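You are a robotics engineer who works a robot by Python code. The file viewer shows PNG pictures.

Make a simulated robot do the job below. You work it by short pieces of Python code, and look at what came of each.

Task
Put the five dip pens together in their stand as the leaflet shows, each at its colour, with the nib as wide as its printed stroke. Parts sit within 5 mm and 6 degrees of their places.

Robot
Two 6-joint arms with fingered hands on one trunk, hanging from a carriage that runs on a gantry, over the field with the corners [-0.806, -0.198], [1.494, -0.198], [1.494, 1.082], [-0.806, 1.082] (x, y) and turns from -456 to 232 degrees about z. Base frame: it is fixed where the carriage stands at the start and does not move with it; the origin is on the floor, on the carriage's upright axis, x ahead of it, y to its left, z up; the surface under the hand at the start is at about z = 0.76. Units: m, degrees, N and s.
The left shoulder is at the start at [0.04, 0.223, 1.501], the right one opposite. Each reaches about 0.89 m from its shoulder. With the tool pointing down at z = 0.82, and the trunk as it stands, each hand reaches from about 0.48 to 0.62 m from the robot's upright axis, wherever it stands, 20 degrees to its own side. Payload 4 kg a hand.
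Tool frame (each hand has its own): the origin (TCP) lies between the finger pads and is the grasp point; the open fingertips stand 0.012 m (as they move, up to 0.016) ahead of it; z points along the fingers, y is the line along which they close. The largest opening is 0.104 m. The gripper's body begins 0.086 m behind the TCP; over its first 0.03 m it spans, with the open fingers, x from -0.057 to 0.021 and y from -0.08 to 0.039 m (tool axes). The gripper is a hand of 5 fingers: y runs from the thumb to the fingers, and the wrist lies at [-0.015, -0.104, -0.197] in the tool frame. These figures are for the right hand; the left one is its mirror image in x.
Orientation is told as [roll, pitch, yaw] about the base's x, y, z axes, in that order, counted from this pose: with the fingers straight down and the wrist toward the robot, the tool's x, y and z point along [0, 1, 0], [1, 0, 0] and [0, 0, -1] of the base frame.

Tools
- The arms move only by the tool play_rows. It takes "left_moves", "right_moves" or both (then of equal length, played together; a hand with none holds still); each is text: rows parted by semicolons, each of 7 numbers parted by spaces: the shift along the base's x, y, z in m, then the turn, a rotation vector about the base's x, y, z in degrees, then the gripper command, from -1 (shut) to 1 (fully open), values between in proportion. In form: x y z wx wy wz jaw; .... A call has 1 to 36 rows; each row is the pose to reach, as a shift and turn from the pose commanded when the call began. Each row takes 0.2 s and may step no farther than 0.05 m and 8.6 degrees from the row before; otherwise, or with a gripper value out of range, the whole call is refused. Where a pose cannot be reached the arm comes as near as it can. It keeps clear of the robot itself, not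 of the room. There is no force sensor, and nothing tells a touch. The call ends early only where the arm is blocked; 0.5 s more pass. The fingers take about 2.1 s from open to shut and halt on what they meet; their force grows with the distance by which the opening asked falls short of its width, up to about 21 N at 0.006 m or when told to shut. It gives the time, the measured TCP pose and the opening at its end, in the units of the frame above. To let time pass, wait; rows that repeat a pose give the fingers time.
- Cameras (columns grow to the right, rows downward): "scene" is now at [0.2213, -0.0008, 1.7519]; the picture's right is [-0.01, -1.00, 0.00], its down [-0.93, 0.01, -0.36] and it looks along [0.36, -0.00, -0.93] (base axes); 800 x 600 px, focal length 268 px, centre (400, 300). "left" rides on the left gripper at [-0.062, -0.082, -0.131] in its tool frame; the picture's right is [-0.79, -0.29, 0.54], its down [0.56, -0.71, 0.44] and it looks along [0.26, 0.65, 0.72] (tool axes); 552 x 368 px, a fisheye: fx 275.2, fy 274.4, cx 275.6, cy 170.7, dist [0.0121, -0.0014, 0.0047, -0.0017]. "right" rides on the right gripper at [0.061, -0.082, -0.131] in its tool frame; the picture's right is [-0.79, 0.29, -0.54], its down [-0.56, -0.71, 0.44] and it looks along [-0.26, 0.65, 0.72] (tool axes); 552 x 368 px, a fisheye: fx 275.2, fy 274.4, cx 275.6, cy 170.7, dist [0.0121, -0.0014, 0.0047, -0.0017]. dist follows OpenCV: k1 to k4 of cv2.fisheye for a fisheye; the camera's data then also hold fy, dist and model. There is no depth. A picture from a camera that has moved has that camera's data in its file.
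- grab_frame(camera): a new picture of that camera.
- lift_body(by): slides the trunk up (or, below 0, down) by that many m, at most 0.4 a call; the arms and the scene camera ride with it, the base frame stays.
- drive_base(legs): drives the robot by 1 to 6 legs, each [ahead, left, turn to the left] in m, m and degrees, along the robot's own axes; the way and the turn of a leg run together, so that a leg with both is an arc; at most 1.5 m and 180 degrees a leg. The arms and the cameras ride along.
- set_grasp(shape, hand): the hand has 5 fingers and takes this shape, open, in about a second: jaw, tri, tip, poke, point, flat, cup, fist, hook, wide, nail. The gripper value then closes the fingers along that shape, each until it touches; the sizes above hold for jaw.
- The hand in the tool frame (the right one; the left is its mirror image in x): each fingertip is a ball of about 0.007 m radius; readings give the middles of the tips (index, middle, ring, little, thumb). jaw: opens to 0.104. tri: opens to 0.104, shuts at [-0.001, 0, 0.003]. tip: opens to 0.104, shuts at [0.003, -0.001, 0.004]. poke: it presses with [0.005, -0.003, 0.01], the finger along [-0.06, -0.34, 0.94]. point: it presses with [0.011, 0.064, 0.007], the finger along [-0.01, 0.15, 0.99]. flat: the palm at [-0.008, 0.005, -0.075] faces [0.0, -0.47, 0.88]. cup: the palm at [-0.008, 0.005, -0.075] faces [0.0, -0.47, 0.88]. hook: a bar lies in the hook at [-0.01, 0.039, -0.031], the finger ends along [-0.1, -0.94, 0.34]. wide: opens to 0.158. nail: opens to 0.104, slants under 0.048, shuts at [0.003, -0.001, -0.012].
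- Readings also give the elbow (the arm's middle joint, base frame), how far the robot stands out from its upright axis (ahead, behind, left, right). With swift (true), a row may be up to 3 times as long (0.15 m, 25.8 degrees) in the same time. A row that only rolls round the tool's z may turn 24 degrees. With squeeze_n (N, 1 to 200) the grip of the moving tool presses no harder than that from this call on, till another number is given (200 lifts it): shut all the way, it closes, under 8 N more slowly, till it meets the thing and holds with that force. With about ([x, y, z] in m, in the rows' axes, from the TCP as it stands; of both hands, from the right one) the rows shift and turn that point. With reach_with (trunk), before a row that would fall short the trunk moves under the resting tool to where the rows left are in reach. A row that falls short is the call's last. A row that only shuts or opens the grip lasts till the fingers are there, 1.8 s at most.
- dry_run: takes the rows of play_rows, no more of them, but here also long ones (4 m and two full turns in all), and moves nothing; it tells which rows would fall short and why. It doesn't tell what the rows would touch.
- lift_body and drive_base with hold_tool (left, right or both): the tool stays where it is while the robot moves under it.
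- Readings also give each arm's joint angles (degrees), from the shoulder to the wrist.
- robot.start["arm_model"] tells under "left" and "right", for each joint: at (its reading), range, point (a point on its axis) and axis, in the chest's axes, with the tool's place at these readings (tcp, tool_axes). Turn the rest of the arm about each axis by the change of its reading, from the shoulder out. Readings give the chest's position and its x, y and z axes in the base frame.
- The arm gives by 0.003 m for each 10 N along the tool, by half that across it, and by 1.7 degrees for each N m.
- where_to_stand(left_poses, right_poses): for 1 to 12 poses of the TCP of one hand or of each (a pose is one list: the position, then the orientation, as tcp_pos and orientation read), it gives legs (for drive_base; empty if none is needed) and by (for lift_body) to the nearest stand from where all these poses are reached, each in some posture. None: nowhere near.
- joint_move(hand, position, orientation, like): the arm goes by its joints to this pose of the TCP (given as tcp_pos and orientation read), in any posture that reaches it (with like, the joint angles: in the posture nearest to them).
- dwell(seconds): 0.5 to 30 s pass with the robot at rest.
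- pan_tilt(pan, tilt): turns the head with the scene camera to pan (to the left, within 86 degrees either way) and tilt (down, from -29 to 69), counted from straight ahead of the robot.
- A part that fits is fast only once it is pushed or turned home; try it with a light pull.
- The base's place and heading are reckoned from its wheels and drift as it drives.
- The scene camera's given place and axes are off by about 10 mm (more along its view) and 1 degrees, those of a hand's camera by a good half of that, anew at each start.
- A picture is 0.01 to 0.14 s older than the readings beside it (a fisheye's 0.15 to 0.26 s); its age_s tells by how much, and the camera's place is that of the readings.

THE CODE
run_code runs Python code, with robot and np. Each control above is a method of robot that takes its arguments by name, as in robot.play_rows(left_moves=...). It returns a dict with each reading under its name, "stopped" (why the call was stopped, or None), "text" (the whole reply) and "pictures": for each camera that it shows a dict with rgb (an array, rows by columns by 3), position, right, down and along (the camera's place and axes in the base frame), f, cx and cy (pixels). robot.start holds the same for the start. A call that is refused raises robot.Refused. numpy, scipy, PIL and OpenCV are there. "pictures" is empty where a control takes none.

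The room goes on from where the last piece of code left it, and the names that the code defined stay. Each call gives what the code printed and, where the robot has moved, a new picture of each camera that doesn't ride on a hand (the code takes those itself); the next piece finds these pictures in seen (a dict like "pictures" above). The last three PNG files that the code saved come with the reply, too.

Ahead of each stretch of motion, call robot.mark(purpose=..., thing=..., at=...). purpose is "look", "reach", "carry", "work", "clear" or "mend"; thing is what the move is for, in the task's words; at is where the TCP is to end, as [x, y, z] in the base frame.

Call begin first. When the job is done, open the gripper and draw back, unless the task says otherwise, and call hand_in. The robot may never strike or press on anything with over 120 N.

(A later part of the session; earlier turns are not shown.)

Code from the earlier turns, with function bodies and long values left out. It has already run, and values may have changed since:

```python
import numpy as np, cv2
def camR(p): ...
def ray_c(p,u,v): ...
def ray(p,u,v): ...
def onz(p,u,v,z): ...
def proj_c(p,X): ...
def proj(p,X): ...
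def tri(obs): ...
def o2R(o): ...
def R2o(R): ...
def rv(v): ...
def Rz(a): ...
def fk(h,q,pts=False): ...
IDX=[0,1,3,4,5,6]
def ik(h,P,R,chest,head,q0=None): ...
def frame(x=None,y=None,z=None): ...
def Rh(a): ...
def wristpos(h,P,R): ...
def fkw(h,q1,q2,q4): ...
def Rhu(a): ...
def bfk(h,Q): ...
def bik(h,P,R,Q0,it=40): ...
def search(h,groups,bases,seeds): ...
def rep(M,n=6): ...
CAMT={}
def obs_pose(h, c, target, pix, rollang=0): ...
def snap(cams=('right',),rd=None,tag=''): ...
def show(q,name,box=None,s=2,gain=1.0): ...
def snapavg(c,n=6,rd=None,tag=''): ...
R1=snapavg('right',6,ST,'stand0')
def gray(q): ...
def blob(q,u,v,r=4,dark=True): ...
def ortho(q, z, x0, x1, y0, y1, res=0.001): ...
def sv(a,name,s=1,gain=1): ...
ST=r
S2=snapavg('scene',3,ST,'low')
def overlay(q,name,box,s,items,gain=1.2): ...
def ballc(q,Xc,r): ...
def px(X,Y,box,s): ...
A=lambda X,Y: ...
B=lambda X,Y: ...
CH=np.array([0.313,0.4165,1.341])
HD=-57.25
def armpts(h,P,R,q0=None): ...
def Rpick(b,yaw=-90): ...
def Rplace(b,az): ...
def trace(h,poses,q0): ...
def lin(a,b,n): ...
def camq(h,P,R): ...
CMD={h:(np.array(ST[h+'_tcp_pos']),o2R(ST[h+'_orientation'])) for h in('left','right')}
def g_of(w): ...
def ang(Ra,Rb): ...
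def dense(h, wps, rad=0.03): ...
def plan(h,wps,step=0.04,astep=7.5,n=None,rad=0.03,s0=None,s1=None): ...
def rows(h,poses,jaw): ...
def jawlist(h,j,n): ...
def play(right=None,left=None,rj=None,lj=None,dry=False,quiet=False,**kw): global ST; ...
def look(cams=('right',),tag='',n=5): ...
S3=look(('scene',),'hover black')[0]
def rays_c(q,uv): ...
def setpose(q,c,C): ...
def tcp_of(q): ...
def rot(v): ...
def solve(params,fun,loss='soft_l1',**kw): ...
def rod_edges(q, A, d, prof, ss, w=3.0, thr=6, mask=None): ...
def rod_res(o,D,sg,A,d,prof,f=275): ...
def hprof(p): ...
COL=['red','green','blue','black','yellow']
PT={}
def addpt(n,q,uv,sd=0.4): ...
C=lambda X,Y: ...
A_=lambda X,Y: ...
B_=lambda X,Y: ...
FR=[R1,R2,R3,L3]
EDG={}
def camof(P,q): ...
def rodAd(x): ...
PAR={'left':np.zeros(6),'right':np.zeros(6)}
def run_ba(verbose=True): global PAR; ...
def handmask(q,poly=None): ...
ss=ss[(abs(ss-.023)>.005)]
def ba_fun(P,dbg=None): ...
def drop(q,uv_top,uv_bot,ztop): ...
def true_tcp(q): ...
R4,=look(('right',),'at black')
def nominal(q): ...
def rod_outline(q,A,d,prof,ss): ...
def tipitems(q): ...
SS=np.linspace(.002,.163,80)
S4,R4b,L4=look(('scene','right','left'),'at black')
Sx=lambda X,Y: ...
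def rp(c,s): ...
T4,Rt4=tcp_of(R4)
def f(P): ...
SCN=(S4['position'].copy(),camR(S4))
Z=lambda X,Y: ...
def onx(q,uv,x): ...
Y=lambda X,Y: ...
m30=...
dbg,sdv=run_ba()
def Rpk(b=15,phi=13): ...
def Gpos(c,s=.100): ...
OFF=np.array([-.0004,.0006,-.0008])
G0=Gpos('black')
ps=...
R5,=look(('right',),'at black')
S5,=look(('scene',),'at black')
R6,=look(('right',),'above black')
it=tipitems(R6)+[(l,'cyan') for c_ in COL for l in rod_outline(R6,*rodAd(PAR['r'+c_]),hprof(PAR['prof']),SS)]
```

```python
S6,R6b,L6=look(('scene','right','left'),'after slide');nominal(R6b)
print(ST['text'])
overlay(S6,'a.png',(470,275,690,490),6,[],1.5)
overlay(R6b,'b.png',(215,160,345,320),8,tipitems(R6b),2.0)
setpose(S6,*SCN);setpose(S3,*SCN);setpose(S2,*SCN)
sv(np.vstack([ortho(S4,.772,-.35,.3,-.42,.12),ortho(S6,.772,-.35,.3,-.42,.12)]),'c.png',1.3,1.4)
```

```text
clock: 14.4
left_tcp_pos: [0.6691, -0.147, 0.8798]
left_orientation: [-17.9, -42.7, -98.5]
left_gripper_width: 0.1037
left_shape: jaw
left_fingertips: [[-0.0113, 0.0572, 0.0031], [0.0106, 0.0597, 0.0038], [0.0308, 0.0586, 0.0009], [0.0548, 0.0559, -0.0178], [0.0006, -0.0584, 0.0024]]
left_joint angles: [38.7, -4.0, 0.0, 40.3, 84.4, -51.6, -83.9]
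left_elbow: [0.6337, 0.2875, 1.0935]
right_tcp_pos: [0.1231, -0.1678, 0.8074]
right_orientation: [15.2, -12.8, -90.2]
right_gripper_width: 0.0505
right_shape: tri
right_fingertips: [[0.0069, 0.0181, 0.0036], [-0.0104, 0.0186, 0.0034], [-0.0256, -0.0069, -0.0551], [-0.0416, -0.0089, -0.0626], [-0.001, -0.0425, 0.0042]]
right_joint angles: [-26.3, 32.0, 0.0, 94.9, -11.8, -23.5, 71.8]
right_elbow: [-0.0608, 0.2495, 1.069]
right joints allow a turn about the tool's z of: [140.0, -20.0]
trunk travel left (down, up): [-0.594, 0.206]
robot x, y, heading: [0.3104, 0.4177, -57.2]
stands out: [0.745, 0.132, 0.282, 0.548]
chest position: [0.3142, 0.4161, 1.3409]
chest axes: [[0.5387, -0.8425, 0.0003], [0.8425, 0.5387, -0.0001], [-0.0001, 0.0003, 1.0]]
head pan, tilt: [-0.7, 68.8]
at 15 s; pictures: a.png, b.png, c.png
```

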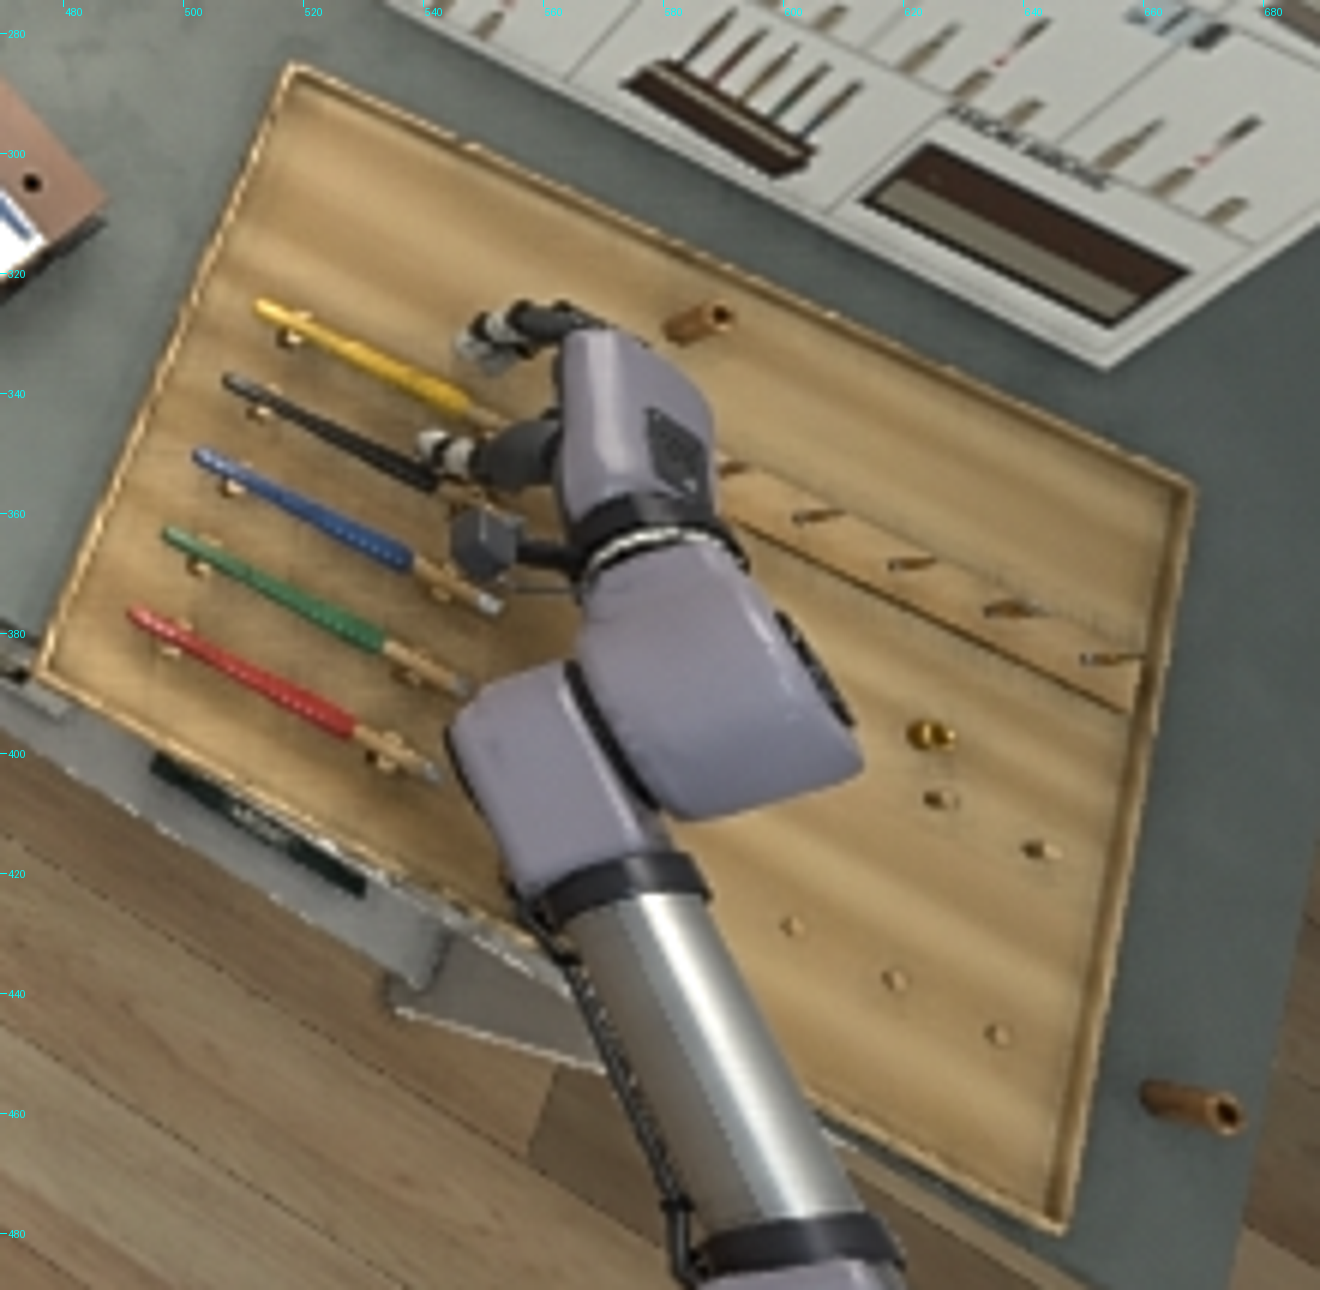

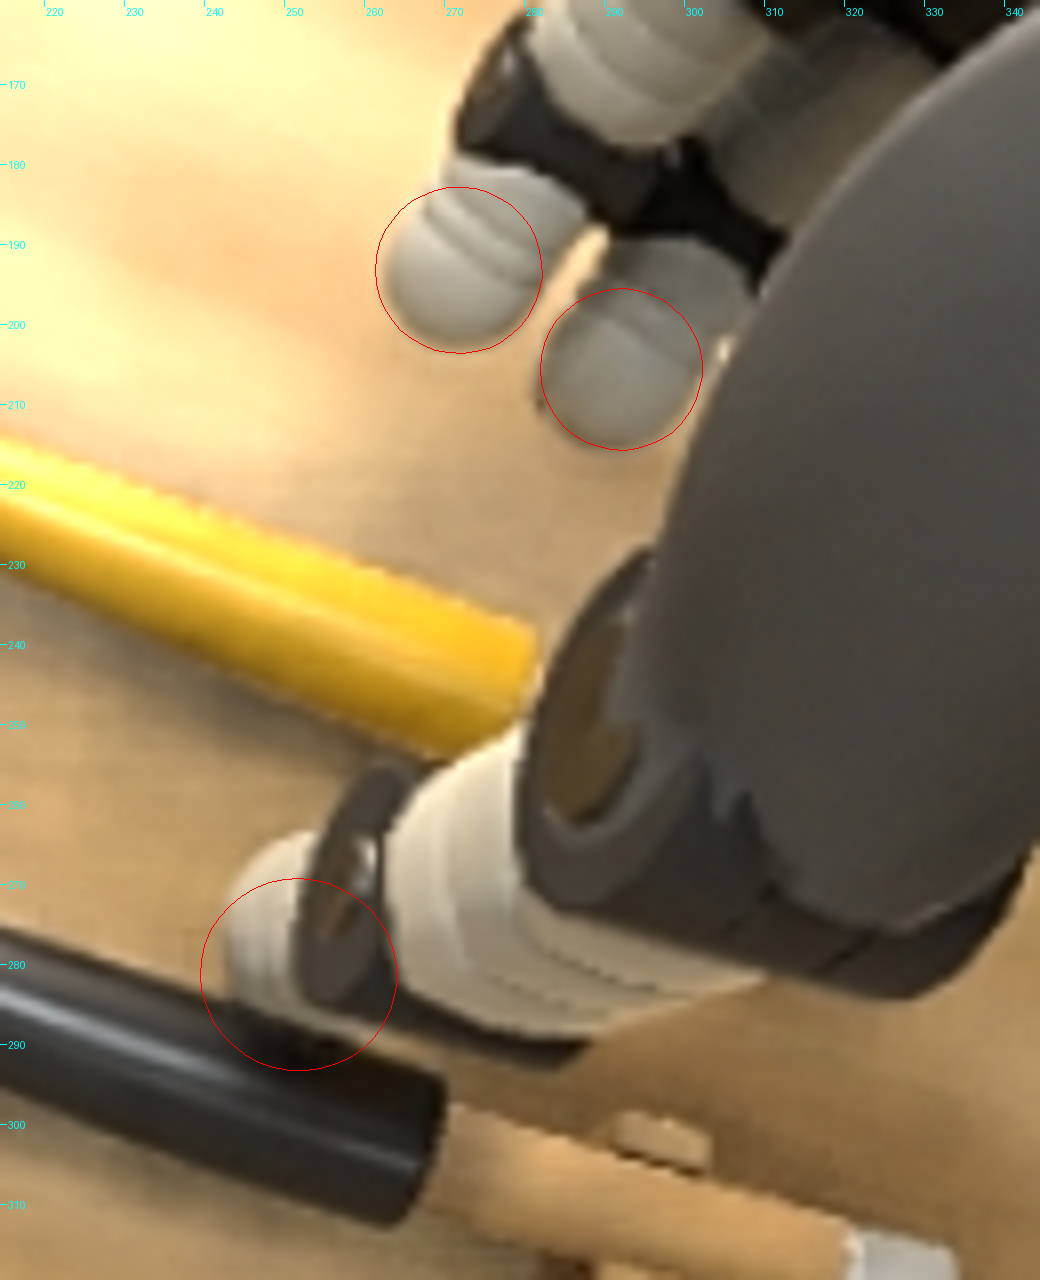

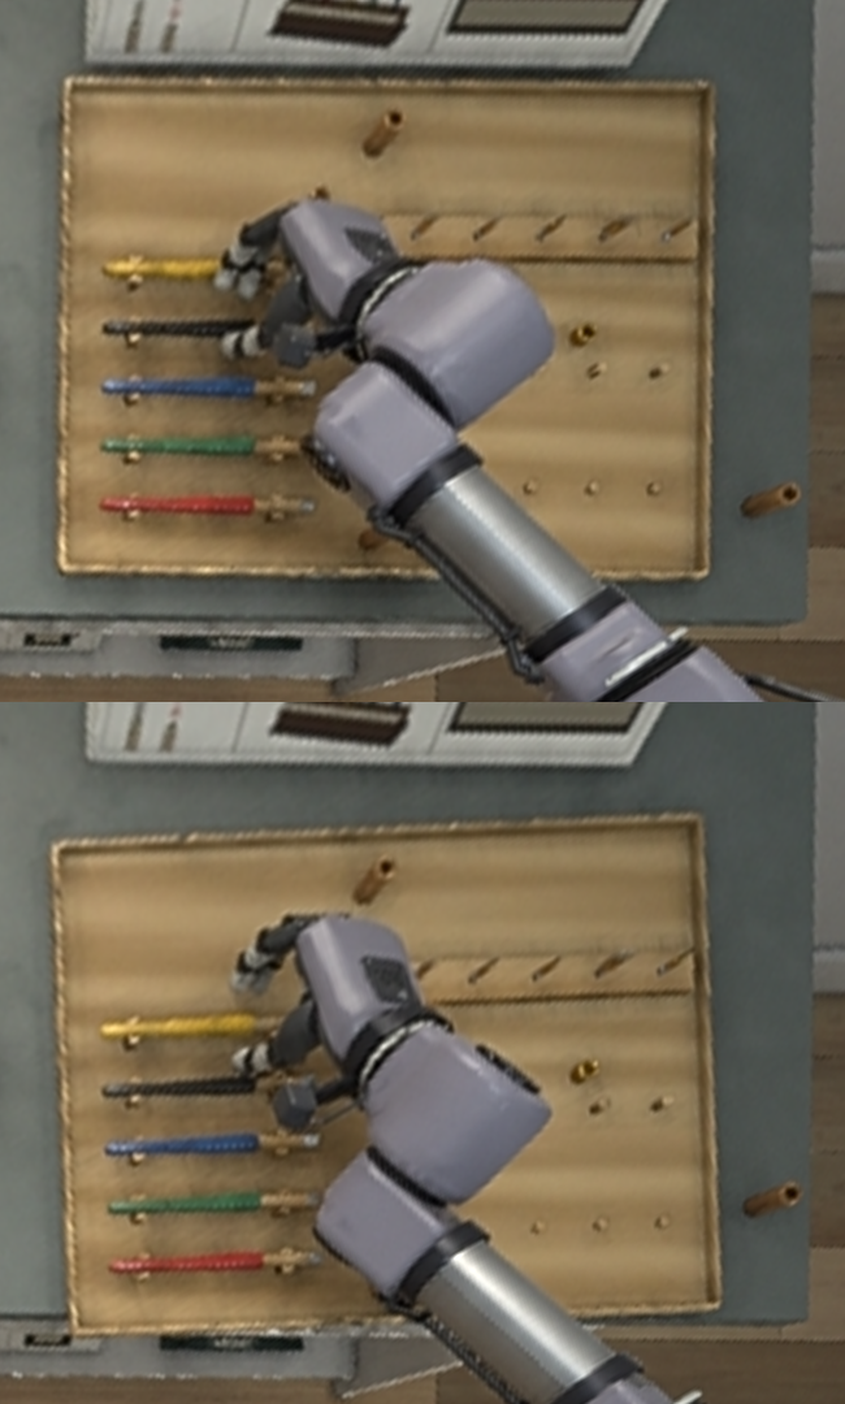

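```python
tg=np.array([[.565,-.237,.80],[.565,-.237,.86],[.36,-.152,.80],[.36,-.152,.86],[.13,-.17,.775],[.13,-.125,.79]])
cands=[]
for cx in (.60,.63,.66,.69):
 for cy in (-.03,0,.03):
  for cz in (.90,.94):
   for roll in (-30,-15,0,15,30):
    for pix in ((400,150),(400,190),(420,170),(380,170)):
        P,R=obs_pose('left',(cx,cy,cz),(.46,-.194,.82),pix,roll);uv=proj(camq('left',P,R),tg)
        if uv[:,0].min()>300 and uv[:,0].max()<535 and uv[:,1].min()>55 and uv[:,1].max()<320 and P[2]>.845: cands.append((P,R,(cx,cy,cz,roll,pix),uv))
print(len(cands))
Q,e,m=bik('left',np.array([Rz(HD).T@(c[0]-CH) for c in cands]),np.array([Rz(HD).T@c[1] for c in cands]),np.array(ST['left_joint angles'])[IDX])
for i in np.argsort(-m)[:8]: print(cands[i][2],cands[i][0].round(3),Q[i].round(0),m[i].round(0),cands[i][3].round(0).tolist())
H=np.array([PAR['phole%d'%i] for i in range(5)])
for b in (15,18):
 for az in (-85,-92,-100,-108,-116):
  o=[]
  for k in (0,2,4):
    P=H[k]+[0,0,.115];T=trace('right',lin(([.13,-.12,.85],Rpick(b)),(P,Rplace(b,az)),16)+lin((P,Rplace(b,az)),(P-[0,0,.055],Rplace(b,az)),5),[-19,32,0,93,14,-37,50])
    o.append((T[15,3:6].round(0).tolist(),T[-1,3:6].round(0).tolist(),'m',round(T[:,7].min()),'sv',round(T[:,8].min(),1)))
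  print(b,az,*o)
```

```text
31
(0.69, 0.03, 0.9, 30, (400, 190)) [ 0.613 -0.12   0.909] [  43.   -4.   34.   90.  -76. -124.] 19.0 [[360.0, 283.0], [317.0, 252.0], [447.0, 133.0], [412.0, 106.0], [461.0, 87.0], [468.0, 66.0]]
(0.69, 0.03, 0.94, 0, (400, 190)) [ 0.633 -0.123  0.9  ] [ 41.  -4.  39.  82. -68. -89.] 19.0 [[326.0, 252.0], [303.0, 209.0], [465.0, 163.0], [450.0, 122.0], [497.0, 123.0], [514.0, 111.0]]
(0.69, 0.03, 0.94, 15, (420, 170)) [ 0.647 -0.129  0.903] [ 37.  -4.  49.  78. -64. -89.] 19.0 [[352.0, 239.0], [325.0, 198.0], [482.0, 136.0], [463.0, 97.0], [511.0, 93.0], [527.0, 80.0]]
(0.69, 0.03, 0.94, -15, (400, 150)) [ 0.648 -0.111  0.857] [ 41.  -5.  38.  71. -61. -68.] 18.0 [[313.0, 186.0], [302.0, 138.0], [470.0, 148.0], [469.0, 104.0], [514.0, 124.0], [534.0, 120.0]]
(0.69, 0.03, 0.94, 15, (400, 190)) [ 0.624 -0.123  0.916] [ 39.  -5.  47.  80. -72. -98.] 18.0 [[344.0, 269.0], [311.0, 233.0], [456.0, 146.0], [431.0, 111.0], [476.0, 99.0], [489.0, 82.0]]
(0.69, 0.03, 0.94, 0, (400, 150)) [ 0.648 -0.12   0.876] [ 39.  -5.  44.  71. -63. -79.] 18.0 [[324.0, 208.0], [303.0, 163.0], [467.0, 128.0], [454.0, 86.0], [502.0, 93.0], [520.0, 83.0]]
(0.69, 0.03, 0.94, 30, (400, 190)) [ 0.613 -0.12   0.931] [  36.   -6.   55.   78.  -76. -108.] 17.0 [[365.0, 281.0], [324.0, 254.0], [442.0, 132.0], [410.0, 106.0], [450.0, 82.0], [458.0, 62.0]]
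(0.69, 0, 0.94, 30, (400, 190)) [ 0.603 -0.144  0.927] [  49.   -7.   31.   79.  -76. -119.] 16.0 [[367.0, 288.0], [321.0, 260.0], [440.0, 131.0], [406.0, 104.0], [442.0, 84.0], [450.0, 64.0]]
15 -85 ([8.0, -14.0, -105.0], [25.0, -6.0, -121.0], 'm', 6, 'sv', np.float64(1.7)) ([20.0, -23.0, -113.0], [32.0, -15.0, -123.0], 'm', 12, 'sv', np.float64(3.4)) ([28.0, -22.0, -110.0], [42.0, -15.0, -123.0], 'm', 22, 'sv', np.float64(3.5))
15 -92 ([-128.0, -1.0, 40.0], [-164.0, -2.0, 97.0], 'm', -64, 'sv', np.float64(0.1)) ([-1.0, -15.0, -96.0], [-1.0, -5.0, -94.0], 'm', 7, 'sv', np.float64(1.0)) ([11.0, -18.0, -100.0], [20.0, -10.0, -107.0], 'm', 16, 'sv', np.float64(2.9))
15 -100 ([-116.0, -12.0, 26.0], [-144.0, -16.0, 58.0], 'm', 8, 'sv', np.float64(2.2)) ([-84.0, -7.0, -8.0], [-133.0, -8.0, 51.0], 'm', 10, 'sv', np.float64(0.9)) ([-24.0, -11.0, -69.0], [-13.0, -5.0, -77.0], 'm', -18, 'sv', np.float64(0.0))
15 -108 ([-115.0, -23.0, 26.0], [-134.0, -27.0, 49.0], 'm', 7, 'sv', np.float64(3.5)) ([-98.0, -16.0, 7.0], [-122.0, -17.0, 37.0], 'm', 9, 'sv', np.float64(2.5)) ([-85.0, -12.0, -1.0], [-116.0, -14.0, 37.0], 'm', 14, 'sv', np.float64(1.6))
15 -116 ([-115.0, -34.0, 28.0], [-129.0, -40.0, 49.0], 'm', 6, 'sv', np.float64(3.1)) ([-103.0, -25.0, 12.0], [-118.0, -27.0, 33.0], 'm', 7, 'sv', np.float64(3.9)) ([-93.0, -20.0, 6.0], [-111.0, -22.0, 30.0], 'm', 12, 'sv', np.float64(3.1))
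18 -85 ([5.0, -17.0, -100.0], [15.0, -8.0, -109.0], 'm', 6, 'sv', np.float64(1.9)) ([17.0, -26.0, -108.0], [26.0, -18.0, -116.0], 'm', 11, 'sv', np.float64(4.0)) ([25.0, -25.0, -105.0], [35.0, -18.0, -115.0], 'm', 22, 'sv', np.float64(4.2))
18 -92 ([-66.0, -5.0, -27.0], [-164.0, 1.0, 88.0], 'm', -28, 'sv', np.float64(0.1)) ([-2.0, -19.0, -93.0], [-2.0, -9.0, -91.0], 'm', 7, 'sv', np.float64(1.8)) ([10.0, -22.0, -96.0], [16.0, -13.0, -101.0], 'm', 16, 'sv', np.float64(3.6))
18 -100 ([-101.0, -12.0, 12.0], [-136.0, -14.0, 52.0], 'm', 7, 'sv', np.float64(1.9)) ([-50.0, -11.0, -45.0], [-118.0, -6.0, 36.0], 'm', 6, 'sv', np.float64(0.8)) ([-16.0, -16.0, -75.0], [-35.0, -6.0, -51.0], 'm', -7, 'sv', np.float64(0.0))
18 -108 ([-107.0, -22.0, 19.0], [-127.0, -25.0, 45.0], 'm', 6, 'sv', np.float64(3.3)) ([-85.0, -16.0, -6.0], [-112.0, -16.0, 28.0], 'm', 7, 'sv', np.float64(2.2)) ([-64.0, -14.0, -24.0], [-104.0, -12.0, 26.0], 'm', 12, 'sv', np.float64(1.3))
18 -116 ([-109.0, -32.0, 23.0], [-124.0, -37.0, 45.0], 'm', 5, 'sv', np.float64(3.7)) ([-95.0, -25.0, 5.0], [-111.0, -26.0, 27.0], 'm', 6, 'sv', np.float64(3.7)) ([-83.0, -20.0, -5.0], [-103.0, -21.0, 23.0], 'm', 10, 'sv', np.float64(2.8))
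at 15 s; pictures: none, as the robot has not moved
```

```python
cands=[]
for cx in (.70,.73,.76,.79):
 for cy in (.02,.05,.08,.11):
  for cz in (.88,.91):
   for roll in (-30,-15,0,15,30):
    for pix in ((400,150),(400,190),(420,170),(420,140),(440,160)):
        P,R=obs_pose('left',(cx,cy,cz),(.46,-.194,.82),pix,roll);uv=proj(camq('left',P,R),tg)
        if uv[:,0].min()>315 and uv[:,0].max()<535 and uv[:,1].min()>55 and uv[:,1].max()<300 and P[2]>.84 and P[0]>.70: cands.append((P,R,(cx,cy,cz,roll,pix),uv))
Q,e,m=bik('left',np.array([Rz(HD).T@(c[0]-CH) for c in cands]),np.array([Rz(HD).T@c[1] for c in cands]),np.array(ST['left_joint angles'])[IDX])
dist=np.array([np.linalg.norm(np.array(c[2][:3])-[.46,-.194,.8]) for c in cands])
for i in [i for i in np.argsort(dist) if m[i]>12][:10]: print(cands[i][2],cands[i][0].round(3),Q[i].round(0),m[i].round(0),dist[i].round(2),cands[i][3].round(0).tolist())
```

```text
(0.76, 0.08, 0.91, 30, (420, 170)) [ 0.701 -0.078  0.913] [  40.    5.   39.   98.  -77. -113.] 24.0 0.42 [[378.0, 238.0], [349.0, 207.0], [465.0, 132.0], [440.0, 104.0], [487.0, 94.0], [496.0, 77.0]]
(0.76, 0.08, 0.91, 15, (400, 150)) [ 0.704 -0.077  0.885] [  44.    4.   31.   91.  -74. -107.] 16.0 0.42 [[350.0, 210.0], [325.0, 176.0], [451.0, 121.0], [430.0, 90.0], [479.0, 89.0], [491.0, 74.0]]
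(0.76, 0.08, 0.91, 30, (440, 160)) [ 0.718 -0.083  0.905] [  40.    6.   37.  100.  -72. -108.] 22.0 0.42 [[390.0, 222.0], [365.0, 187.0], [490.0, 128.0], [469.0, 97.0], [517.0, 94.0], [529.0, 79.0]]
(0.76, 0.08, 0.91, 15, (420, 140)) [ 0.719 -0.08   0.877] [  43.    5.   31.   92.  -70. -101.] 16.0 0.42 [[363.0, 194.0], [342.0, 157.0], [474.0, 117.0], [457.0, 83.0], [506.0, 89.0], [520.0, 76.0]]
(0.73, 0.11, 0.91, 15, (420, 140)) [ 0.706 -0.054  0.877] [ 25.   5.  62.  88. -62. -86.] 28.0 0.42 [[362.0, 192.0], [341.0, 156.0], [478.0, 117.0], [461.0, 82.0], [518.0, 85.0], [532.0, 72.0]]
(0.76, 0.11, 0.88, 15, (400, 150)) [ 0.712 -0.051  0.867] [  41.    7.   28.   99.  -76. -112.] 13.0 0.43 [[349.0, 206.0], [326.0, 172.0], [452.0, 123.0], [432.0, 92.0], [487.0, 93.0], [498.0, 79.0]]
(0.76, 0.11, 0.88, 30, (420, 170)) [ 0.71  -0.05   0.895] [  37.    8.   37.  106.  -78. -119.] 22.0 0.43 [[377.0, 234.0], [349.0, 203.0], [467.0, 133.0], [442.0, 107.0], [496.0, 97.0], [504.0, 80.0]]
(0.76, 0.11, 0.91, 15, (420, 170)) [ 0.717 -0.052  0.894] [ 33.   8.  47.  99. -72. -96.] 31.0 0.44 [[365.0, 221.0], [345.0, 186.0], [473.0, 147.0], [457.0, 114.0], [509.0, 116.0], [521.0, 103.0]]
(0.76, 0.11, 0.91, 30, (440, 160)) [ 0.727 -0.055  0.907] [  30.    8.   54.  101.  -69. -101.] 31.0 0.44 [[391.0, 218.0], [368.0, 185.0], [490.0, 129.0], [469.0, 99.0], [521.0, 94.0], [532.0, 79.0]]
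(0.76, 0.11, 0.91, 15, (400, 150)) [ 0.713 -0.05   0.887] [ 32.   7.  52.  92. -72. -97.] 30.0 0.44 [[351.0, 206.0], [328.0, 174.0], [451.0, 122.0], [431.0, 92.0], [483.0, 88.0], [494.0, 75.0]]
at 15 s; pictures: none, as the robot has not moved
```

```python
LP=obs_pose('left',(.76,0.08,.91),(.46,-.194,.82),(430,165),25)
pL=plan('left',[LP]);n=max(len(pL),7);pL=plan('left',[LP],n=n)
P0=CMD['right'][0];Rw=Rpk()
H1=np.array([.124,-.170,.835])
pR=[(P0+[0,-.004,.008],Rw),(P0+[0,-.006,.022],Rw)]+lin((P0+[0,-.006,.022],Rw),(H1,Rpick(15,-92.5)),n-2)
T=trace('left',pL,ST['left_joint angles']);print(T[-1].round(1))
robot.mark(purpose="mend",thing="yellow pen holder",at=list(H1))
play(pR,pL,rj=[g_of(.022)]*3+[g_of(.03)]*(n-3))
R7,L7,S7=look(('right','left','scene'),'above yellow');nominal(R7);nominal(L7);print(ST['right_fingertips'])
overlay(R7,'a.png',(60,90,400,368),4,tipitems(R7),1.4)
overlay(L7,'b.png',(340,20,552,260),5,[],1.4)
```

```text
[  42.6    5.5   31.6   99.1  -74.  -109.     0.    16.6    1.6    1. ]
right n 7 t 16.6 pos [0.1228, -0.1682, 0.8351] err mm [-1.2  1.8  0.1] deg [-0.4  -0.08  0.1 ] w 0.0291 q [-24.7, 40.3, 0.0, 104.6, 12.7, -42.5, 62.7] chest [0.3141, 0.4163, 1.3411]
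left n 7 t 16.6 pos [0.7125, -0.0821, 0.901] err mm [ 0.2 -0.6 -1.4] deg [ 0.07 -0.01 -0.15] w 0.1037 q [43.2, 5.6, 0.0, 30.2, 99.3, -74.1, -109.9] chest [0.3141, 0.4163, 1.3411]
[[0.0076, 0.0221, 0.0042], [-0.0097, 0.0219, 0.004], [-0.0256, -0.0069, -0.0551], [-0.0416, -0.0089, -0.0626], [-0.0001, -0.0232, 0.0028]]
at 17 s; pictures: scene, a.png, b.png
```

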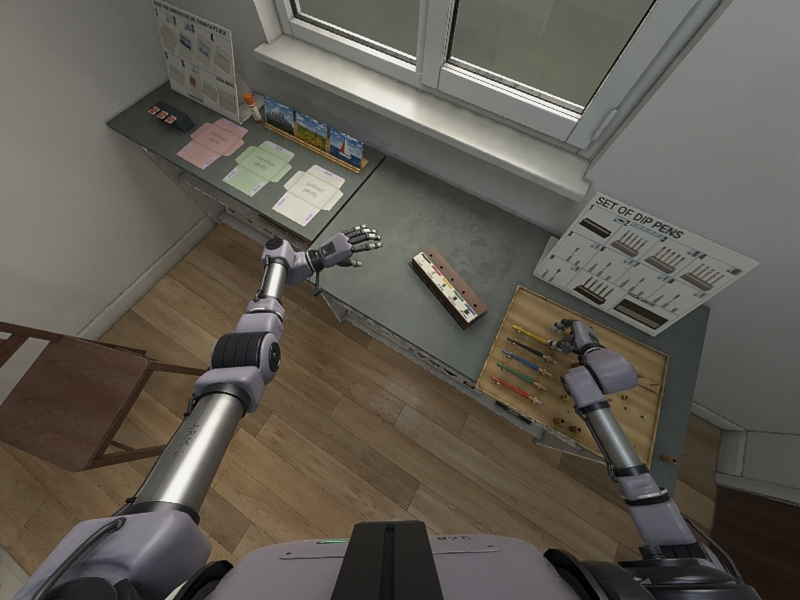

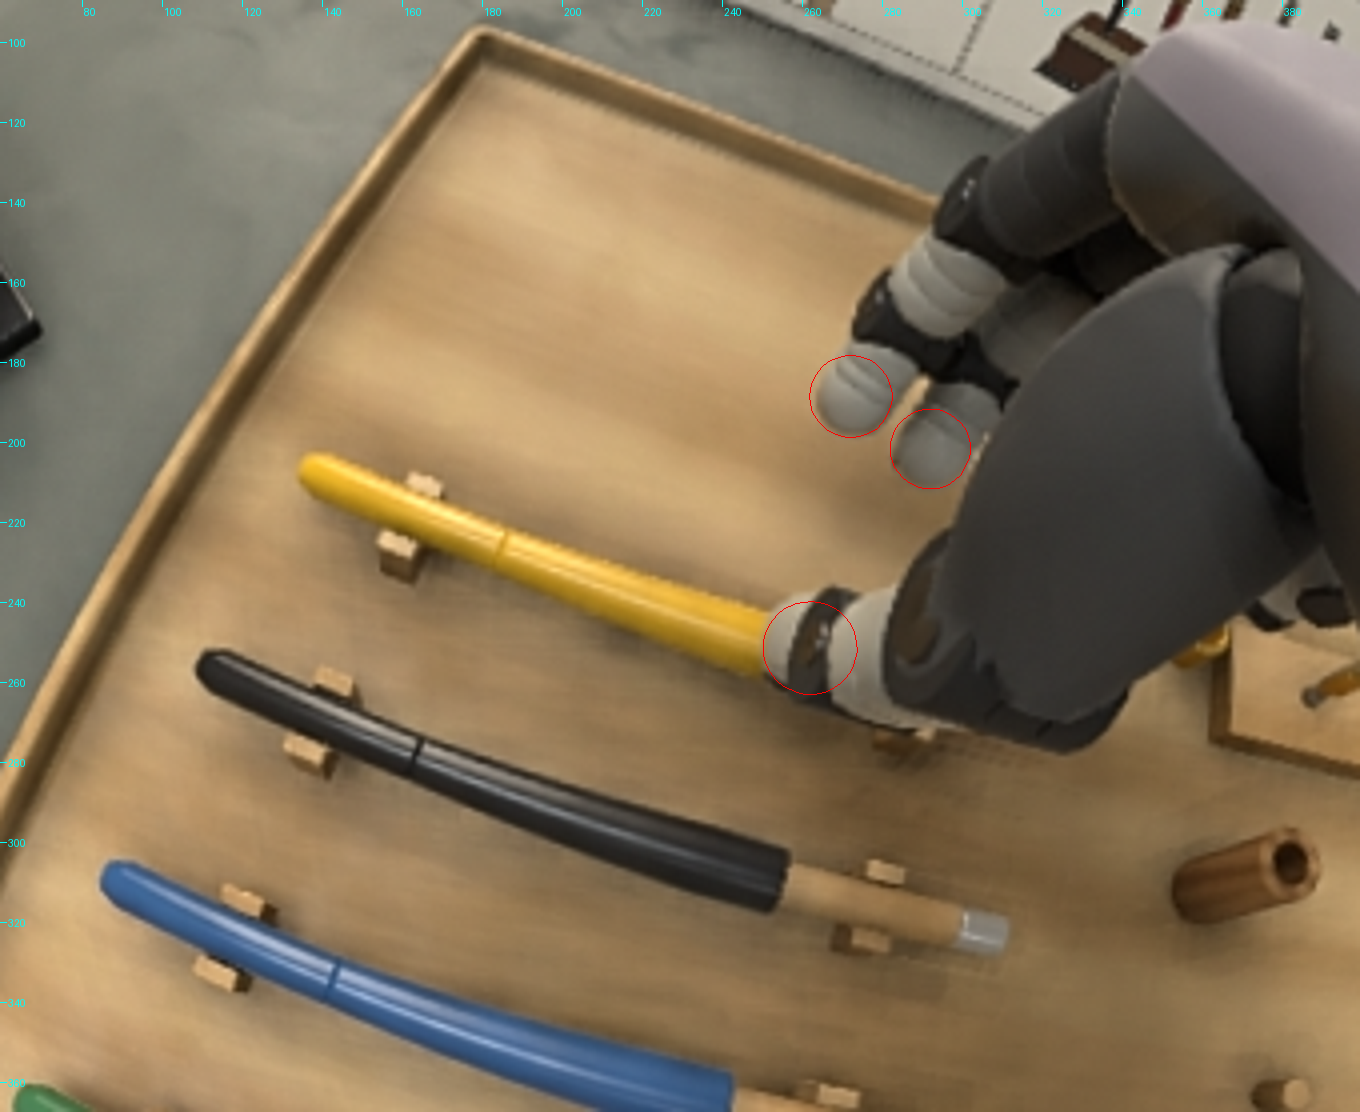

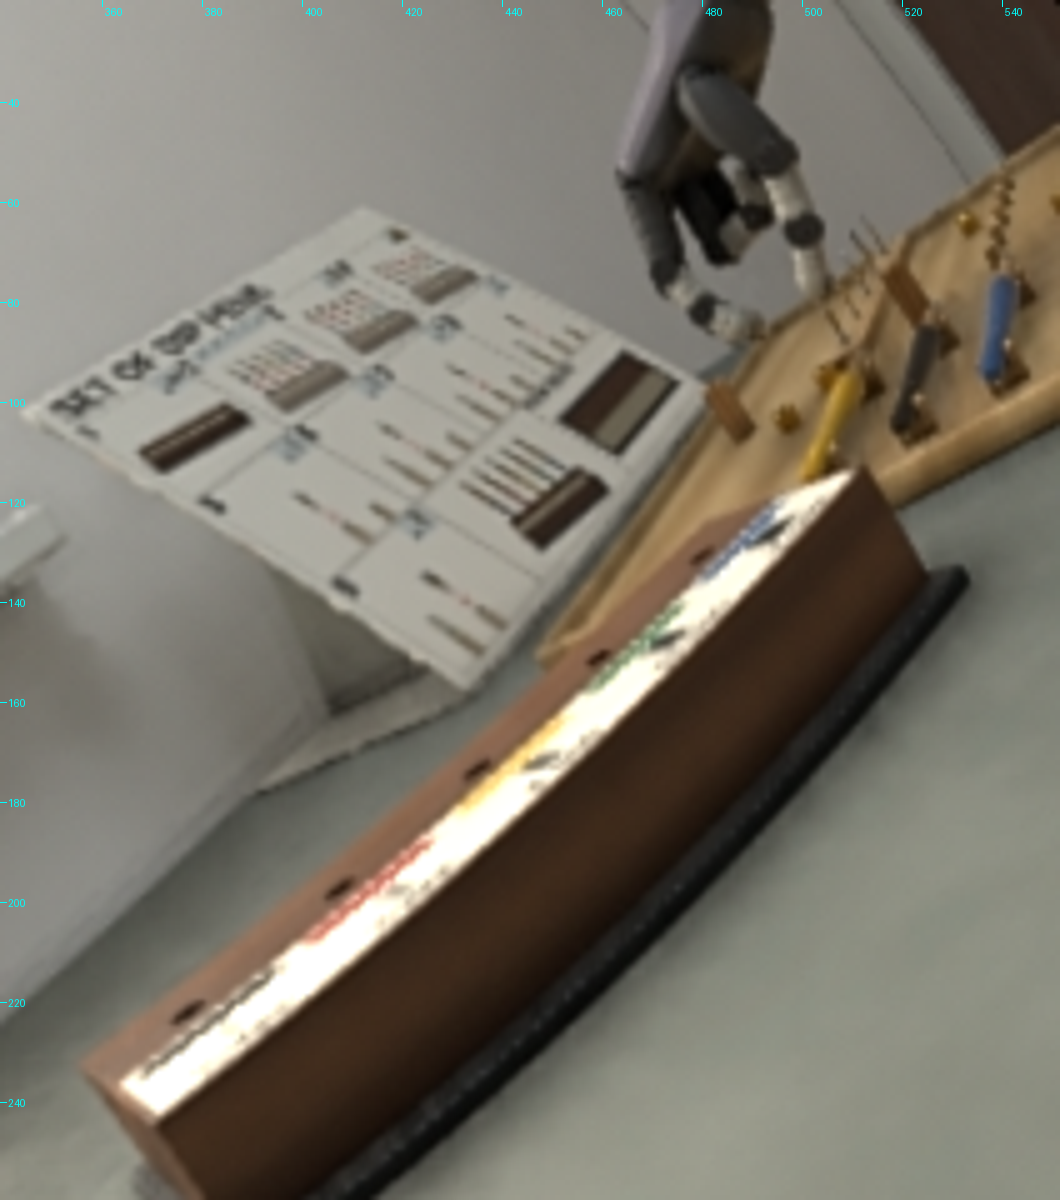

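```python
L7=snapavg('left',16,ST,'above yellow');L7['cmd']=CMD['left'];nominal(L7)
T7,Rt7=tcp_of(R7)
tw=[T7+Rt7@np.array(t) for t in np.array(R7['rd']['right_fingertips'])[[0,1,4]]]
def ballw(q,X,r): return ballc(q,(np.array(X)-q['position'])@camR(q),r)
it=[(ballw(L7,X,.007),'red') for X in tw]+[(proj(L7,H[i]),'cyan') for i in range(5)]
overlay(L7,'b.png',(460,50,552,140),14,it,1.4)
overlay(L7,'c.png',(360,120,500,240),10,it,1.3)
```

```text
at 17 s; pictures: b.png, c.png
```

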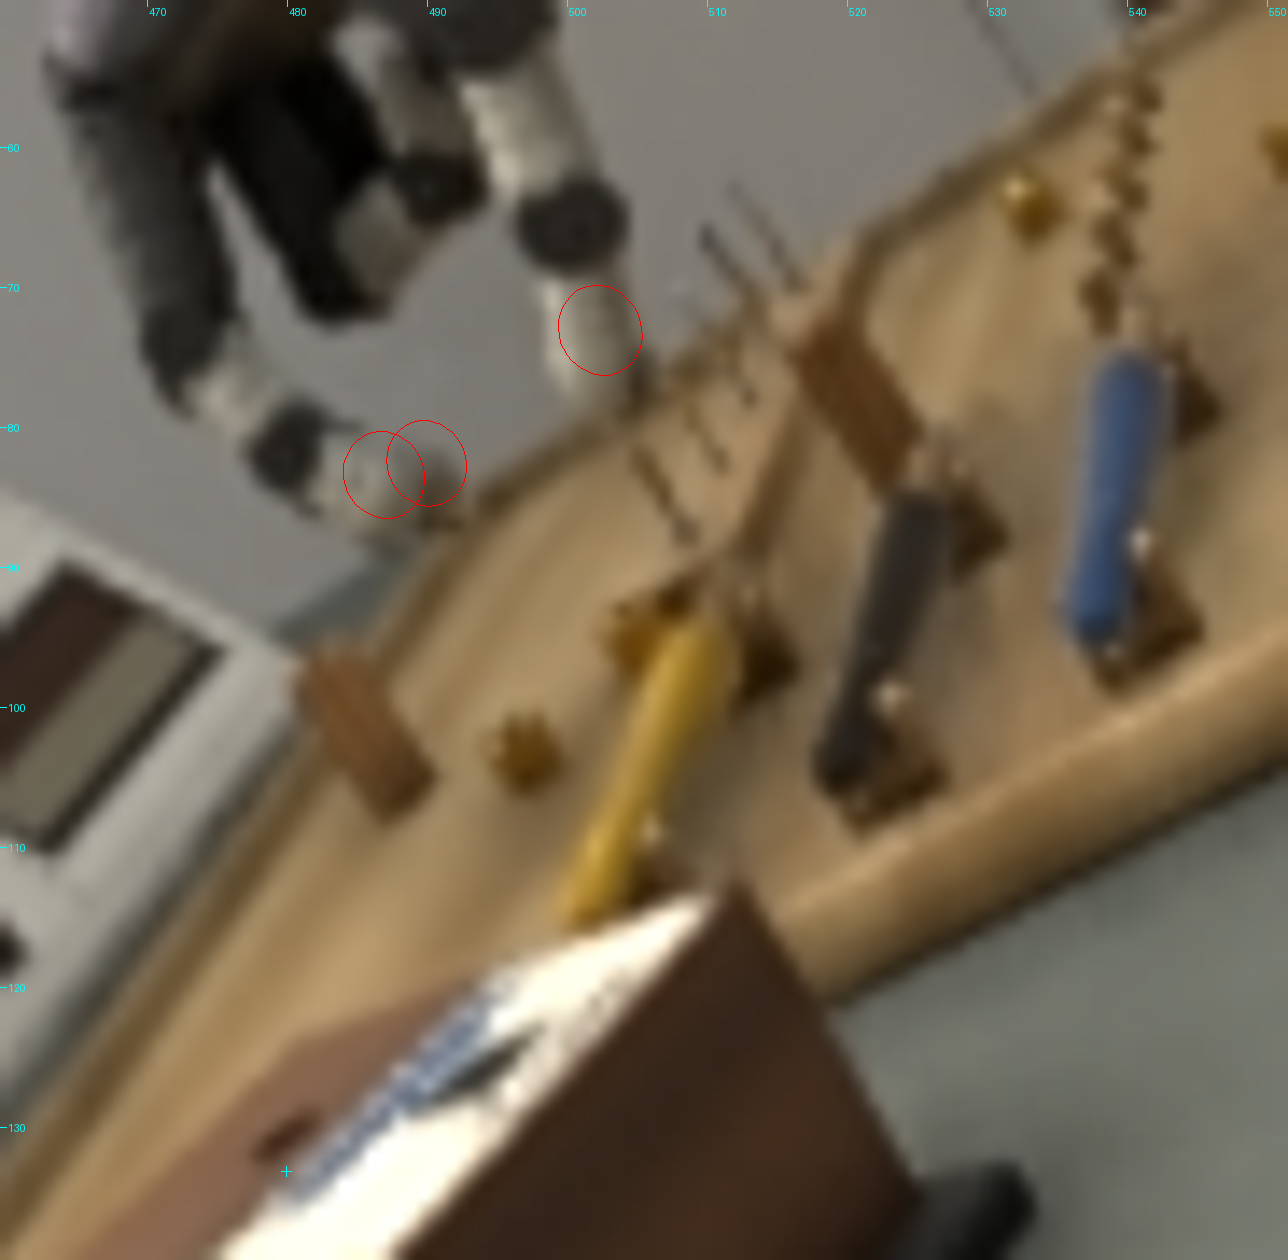

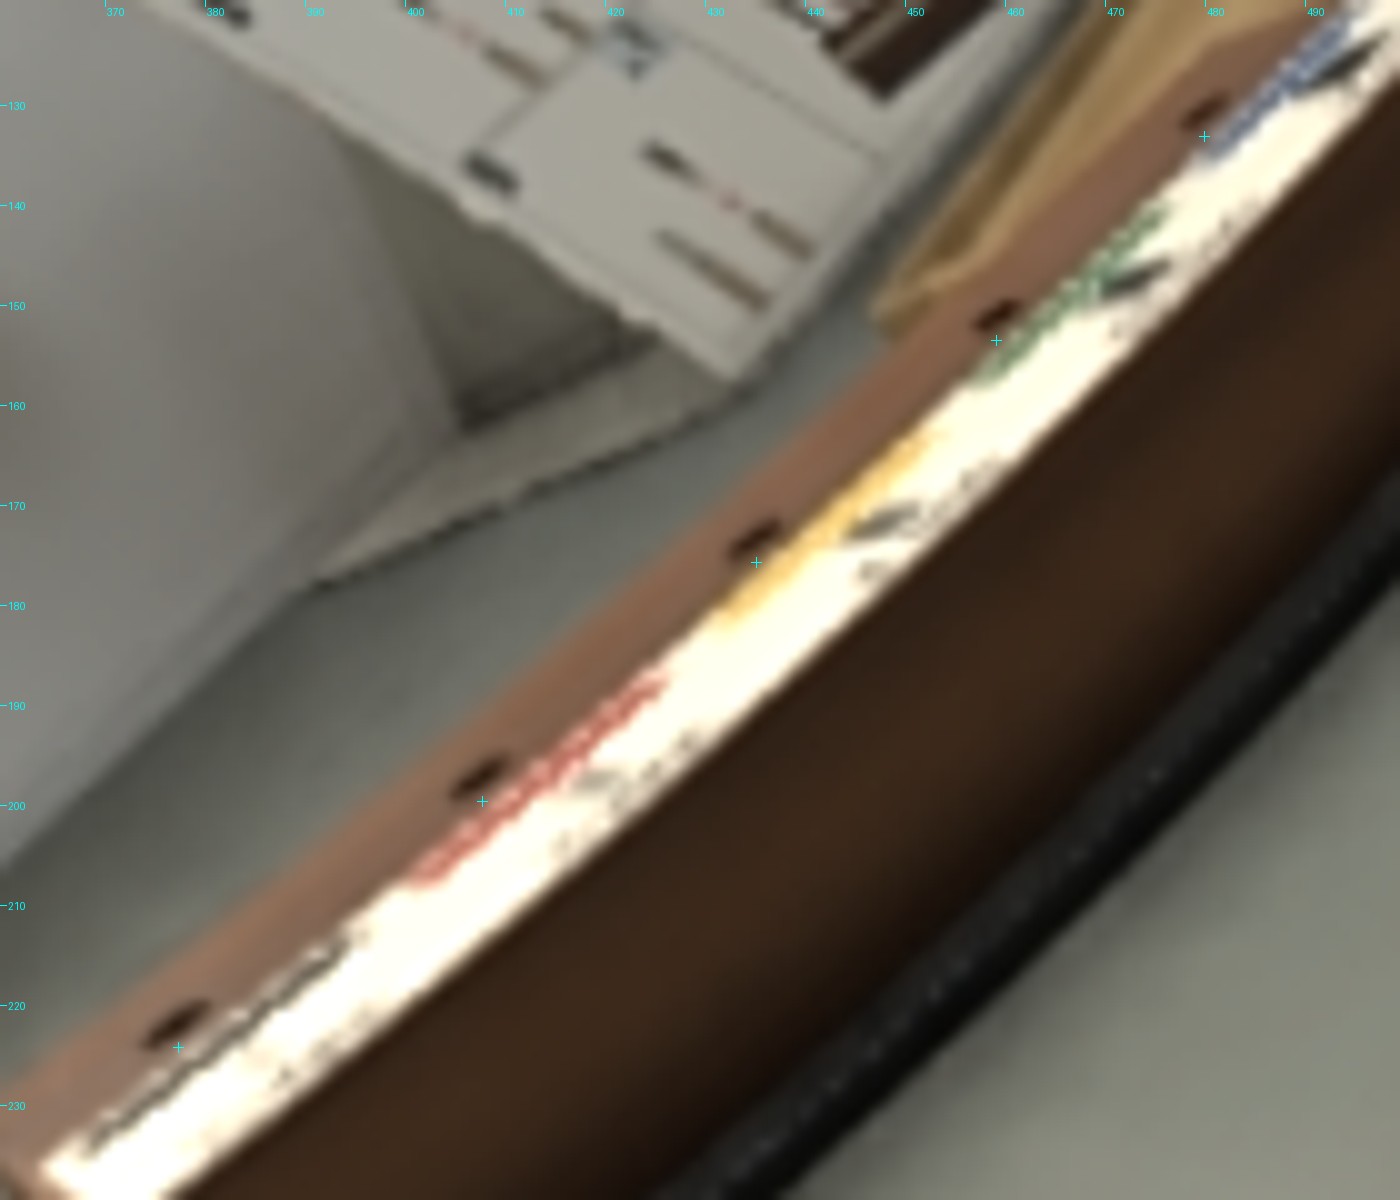

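```python
R4_in=R4 in FR if False else True
FR=[q for q in FR if q['id']!=R4['id']]
for k in list(EDG):
    if k[1]==R4['id']: del EDG[k]
for n in PT: PT[n].pop(R4['id'],None)
PAR.pop('f%d'%R4['id'],None)
FR+=[R6b,R7,L7]
Lz=lambda X,Y:px(X,Y,(460,50),14);Lc=lambda X,Y:px(X,Y,(360,120),10)
for i,uv in enumerate((Lc(177,1025),Lc(481,780),Lc(756,540),Lc(997,315),Lc(1205,113))): addpt('hole%d'%i,L7,uv,.25)
XT=[(L7,R7,0,Lz(376,494),.7),(L7,R7,4,Lz(600,365),1.0)]
XR=[(L7,'black',.004,Lz(843,768),.4),(L7,'blue',.004,Lz(1094,615),.4),(L7,'yellow',.004,Lz(590,903),.6),(L7,'blue',.113,Lz(1127,385),.6),(L7,'black',.113,Lz(915,522),.6)]
XR+=[(R7,'yellow',0,Z(299,467),.8),(R7,'black',0,Z(196,662),.8),(R7,'blue',0,Z(100,874),.8),(R7,'black',.117,Z(782,882),.8),(R7,'black',.1637,Z(1006,936),.8),
     (R6b,'yellow',0,Z(281,382),.8),(R6b,'black',0,Z(140,565),.8),(R6b,'black',.117,Z(832,858),.8),(R6b,'black',.1637,Z(1097,928),.8)]
NE={}
for c in COL: x=PAR['r'+c].copy();x[1]+=.0465;x[4]=0;x[3]=-.043;PAR['n'+c]=x
_ba1=ba_fun
def ba_fun(P,dbg=None):
    r=[_ba1(P,dbg)];cams={q['id']:camof(P,q) for q in FR}
    for ql,qr,k,uv,sd in XT:
        p0,r0=tcp_of(qr);x=P['f%d'%qr['id']];X=p0+x[:3]+rot(x[3:])@r0@np.array(qr['rd'][qr['cam']+'_fingertips'][k]);c,C_=cams[ql['id']];e=proj_c(ql,(X-c)@C_)[0]-uv;r.append(e/sd)
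        if dbg is not None: dbg['xt',k,ql['id']]=e
    for q,c_,s,uv,sd in XR:
        A,d=rodAd(P['n'+c_]);c,C_=cams[q['id']];e=proj_c(q,(A+s*d-c)@C_)[0]-uv;r.append(e/sd)
        if dbg is not None: dbg['xr',c_,s,q['id']]=e
    for (c_,i),(D,sg) in NE.items():
        c,C_=cams[i];e=rod_res(c,D@C_.T,sg,*rodAd(P['n'+c_]),hprof(P['prof']));r.append(e/0.6)
        if dbg is not None: dbg['ne',c_,i]=np.array([e.mean(),e.std()])
    N=np.array([P['n'+c] for c in COL]);O=np.array([P['r'+c] for c in COL])
    r+=[(N[:,2]-O[:,2])/.0002,(N[:,4]-O[:,4])/.001,(N[:,3]-N[:,3].mean())/.004,(np.diff(N[:,1])-np.diff(O[:,1]))/.0006,(np.diff(N[:,0])-np.diff(O[:,0])-.002)/.001]
    return np.concatenate(r)
dbg,sdv=run_ba()
m6=handmask(R1,[(256,188),(293,125),(345,90),(552,60),(552,368),(455,368),(450,300),(400,245),(350,278),(330,288),(285,297),(240,292),(238,265),(278,232),(296,218),(280,215)])
for itn in range(2):
  for q,m in((R6b,m6),(R7,m30)):
    for c_ in COL:
        E=rod_edges(q,*rodAd(PAR['n'+c_]),hprof(PAR['prof']),ss,w=2.5,mask=m)
        if len(E)>5: NE[c_,q['id']]=(rays_c(q,E[:,:2]),E[:,2])
  dbg,sdv=run_ba()
for k in PAR:
    if k[0] in'rfn' or k in('prof','len') or k[:2] in('pc','ph'):print(k,PAR[k],sdv[k])
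print({k:v.round(1).tolist() for k,v in dbg.items() if k[0] in('xt','xr','ne','tip') or 'hole' in k[0]})
```

```text
right [ 0.1 -7.8 -9.1] [-0.45  0.11  0.46] sd [0.9 1.1 1.1] [0.16 0.17 0.13]
left [ 1.4 -2.8 -5.3] [-0.7   0.01 -0.42] sd [2.3 2.3 2.8] [0.3  0.27 0.14]
right [-0.  -7.7 -8.8] [-0.41  0.12  0.45] sd [0.9 1.  1.1] [0.16 0.16 0.13]
left [ 1.6 -2.9 -5.3] [-0.73 -0.01 -0.42] sd [2.3 2.3 2.8] [0.31 0.27 0.14]
right [-0.1 -7.7 -8.7] [-0.4   0.13  0.45] sd [0.9 1.  1.1] [0.16 0.16 0.13]
left [ 1.6 -2.9 -5.4] [-0.74 -0.01 -0.42] sd [2.3 2.3 2.8] [0.31 0.27 0.14]
right [-0.0001 -0.0077 -0.0087 -0.0069  0.0022  0.0079] [0.0009 0.001  0.0011 0.0028 0.0028 0.0023]
f5 [-0.0004 -0.0003 -0.0001 -0.0001 -0.0001 -0.0002] [0.0006 0.0006 0.0006 0.0011 0.0011 0.0009]
f7 [-0.0006 -0.0005 -0.0001 -0.0001  0.0008 -0.0005] [0.0005 0.0005 0.0005 0.0012 0.0011 0.0009]
f10 [ 0.001   0.0013  0.001  -0.0002 -0.0006  0.0008] [0.0006 0.0006 0.0005 0.0012 0.0011 0.001 ]
f11 [-0.0002  0.0006  0.0007  0.0001  0.0005 -0.0007] [0.0006 0.0007 0.0007 0.0012 0.0012 0.0012]
phole0 [ 0.5642 -0.2336  0.8055] [0.0016 0.0013 0.0012]
phole1 [ 0.5128 -0.2123  0.8055] [0.0014 0.0012 0.0012]
phole2 [ 0.4613 -0.191   0.8056] [0.0012 0.0012 0.0012]
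phole3 [ 0.4099 -0.1698  0.8056] [0.0011 0.0011 0.0012]
phole4 [ 0.3584 -0.1485  0.8056] [0.0009 0.0011 0.0012]
rred [ 0.2238 -0.0288  0.7795 -0.0025  0.0033] [0.0009 0.001  0.0011 0.0025 0.0039]
rgreen [ 0.2239 -0.0738  0.7795 -0.001   0.003 ] [0.0009 0.001  0.0011 0.0022 0.0038]
rblue [ 0.2238 -0.1187  0.7795 -0.001   0.0037] [0.0009 0.001  0.0011 0.0021 0.0037]
rblack [ 0.2237 -0.1637  0.7795  0.0018  0.0043] [0.0009 0.0011 0.0011 0.0024 0.0037]
ryellow [ 0.2229 -0.2091  0.7795  0.0013  0.0033] [0.0009 0.0011 0.0011 0.0028 0.0037]
prof [0.0039 0.0074 0.0045 0.004 ] [0.     0.0001 0.001  0.001 ]
len [0.1161 0.1623] [0.0005 0.0006]
pcr top [ 0.1955 -0.1582  0.7744] [0.0011 0.0021 0.004 ]
pcr bot [ 0.1946 -0.1555  0.767 ] [0.0011 0.0019 0.004 ]
pcy top [ 0.1941 -0.2017  0.7762] [0.0013 0.0034 0.0052]
pcy bot [ 0.1932 -0.2     0.7666] [0.0012 0.0032 0.0052]
nred [ 0.2179  0.0193  0.7795 -0.0514  0.0033] [0.0018 0.0016 0.0012 0.0053 0.004 ]
ngreen [ 0.22   -0.0257  0.7795 -0.0514  0.003 ] [0.0015 0.0014 0.0012 0.0053 0.0039]
nblue [ 0.2218 -0.0706  0.7795 -0.0536  0.0037] [0.0009 0.0012 0.0011 0.0028 0.0038]
nblack [ 0.2244 -0.1152  0.7796 -0.0497  0.0047] [0.0008 0.0012 0.0011 0.0027 0.0038]
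nyellow [ 0.2262 -0.1611  0.7794 -0.0511  0.0033] [0.0009 0.0012 0.0011 0.0033 0.0038]
f21 [-0.0002  0.0016 -0.0005 -0.0002 -0.0011 -0.0015] [0.0005 0.0008 0.0005 0.0012 0.0013 0.0013]
f23 [ 0.0003 -0.002  -0.0004  0.      0.0006  0.0013] [0.0005 0.0008 0.0005 0.0012 0.0013 0.0013]
f26 [ 0.0003 -0.0008 -0.0004 -0.0001 -0.0002  0.0008] [0.0006 0.0008 0.0007 0.0012 0.0012 0.0013]
{('hole0', 5): [-0.1, -0.1], ('hole0', 11): [-0.0, -0.0], ('hole0', 26): [0.1, -0.0], ('hole1', 5): [0.1, 0.0], ('hole1', 7): [0.0, -0.0], ('hole1', 11): [-0.1, 0.0], ('hole1', 26): [0.1, -0.2], ('hole2', 5): [-0.0, -0.0], ('hole2', 7): [0.0, 0.0], ('hole2', 11): [0.0, -0.0], ('hole2', 26): [-0.0, 0.0], ('hole3', 5): [0.1, 0.0], ('hole3', 7): [0.0, 0.2], ('hole3', 10): [-0.5, 0.1], ('hole3', 11): [0.1, -0.0], ('hole3', 26): [-0.1, 0.3], ('hole4', 5): [0.1, -0.1], ('hole4', 7): [0.1, 0.0], ('hole4', 10): [-0.2, 0.1], ('hole4', 11): [0.2, -0.1], ('hole4', 26): [-0.1, 0.2], ('tip', 0, 10): [0.3, -1.3], ('tip', 1, 10): [-0.5, -1.1], ('tip', 0, 7): [0.2, 1.0], ('tip', 1, 7): [-0.8, 0.6], ('tip', 4, 7): [0.9, -2.2], ('xt', 0, 26): [0.3, -0.3], ('xt', 4, 26): [-0.3, -1.3], ('xr', 'black', 0.004, 26): [-0.4, -0.3], ('xr', 'blue', 0.004, 26): [0.2, -0.2], ('xr', 'yellow', 0.004, 26): [-0.3, 0.4], ('xr', 'blue', 0.113, 26): [0.2, 0.2], ('xr', 'black', 0.113, 26): [-0.1, 0.1], ('xr', 'yellow', 0, 23): [-0.6, -0.1], ('xr', 'black', 0, 23): [-0.5, 0.2], ('xr', 'blue', 0, 23): [-0.1, 1.0], ('xr', 'black', 0.117, 23): [0.2, 0.1], ('xr', 'black', 0.1637, 23): [0.8, 0.1], ('xr', 'yellow', 0, 21): [0.3, 0.2], ('xr', 'black', 0, 21): [0.1, -0.1], ('xr', 'black', 0.117, 21): [-0.1, -0.5], ('xr', 'black', 0.1637, 21): [-0.8, -0.3], ('ne', 'blue', 21): [-0.1, 0.7], ('ne', 'black', 21): [0.1, 0.4], ('ne', 'yellow', 21):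 [-0.0, 0.8], ('ne', 'blue', 23): [-0.2, 0.5], ('ne', 'black', 23): [0.0, 0.6], ('ne', 'yellow', 23): [0.0, 0.4]}
at 17 s; pictures: none, as the robot has not moved
```

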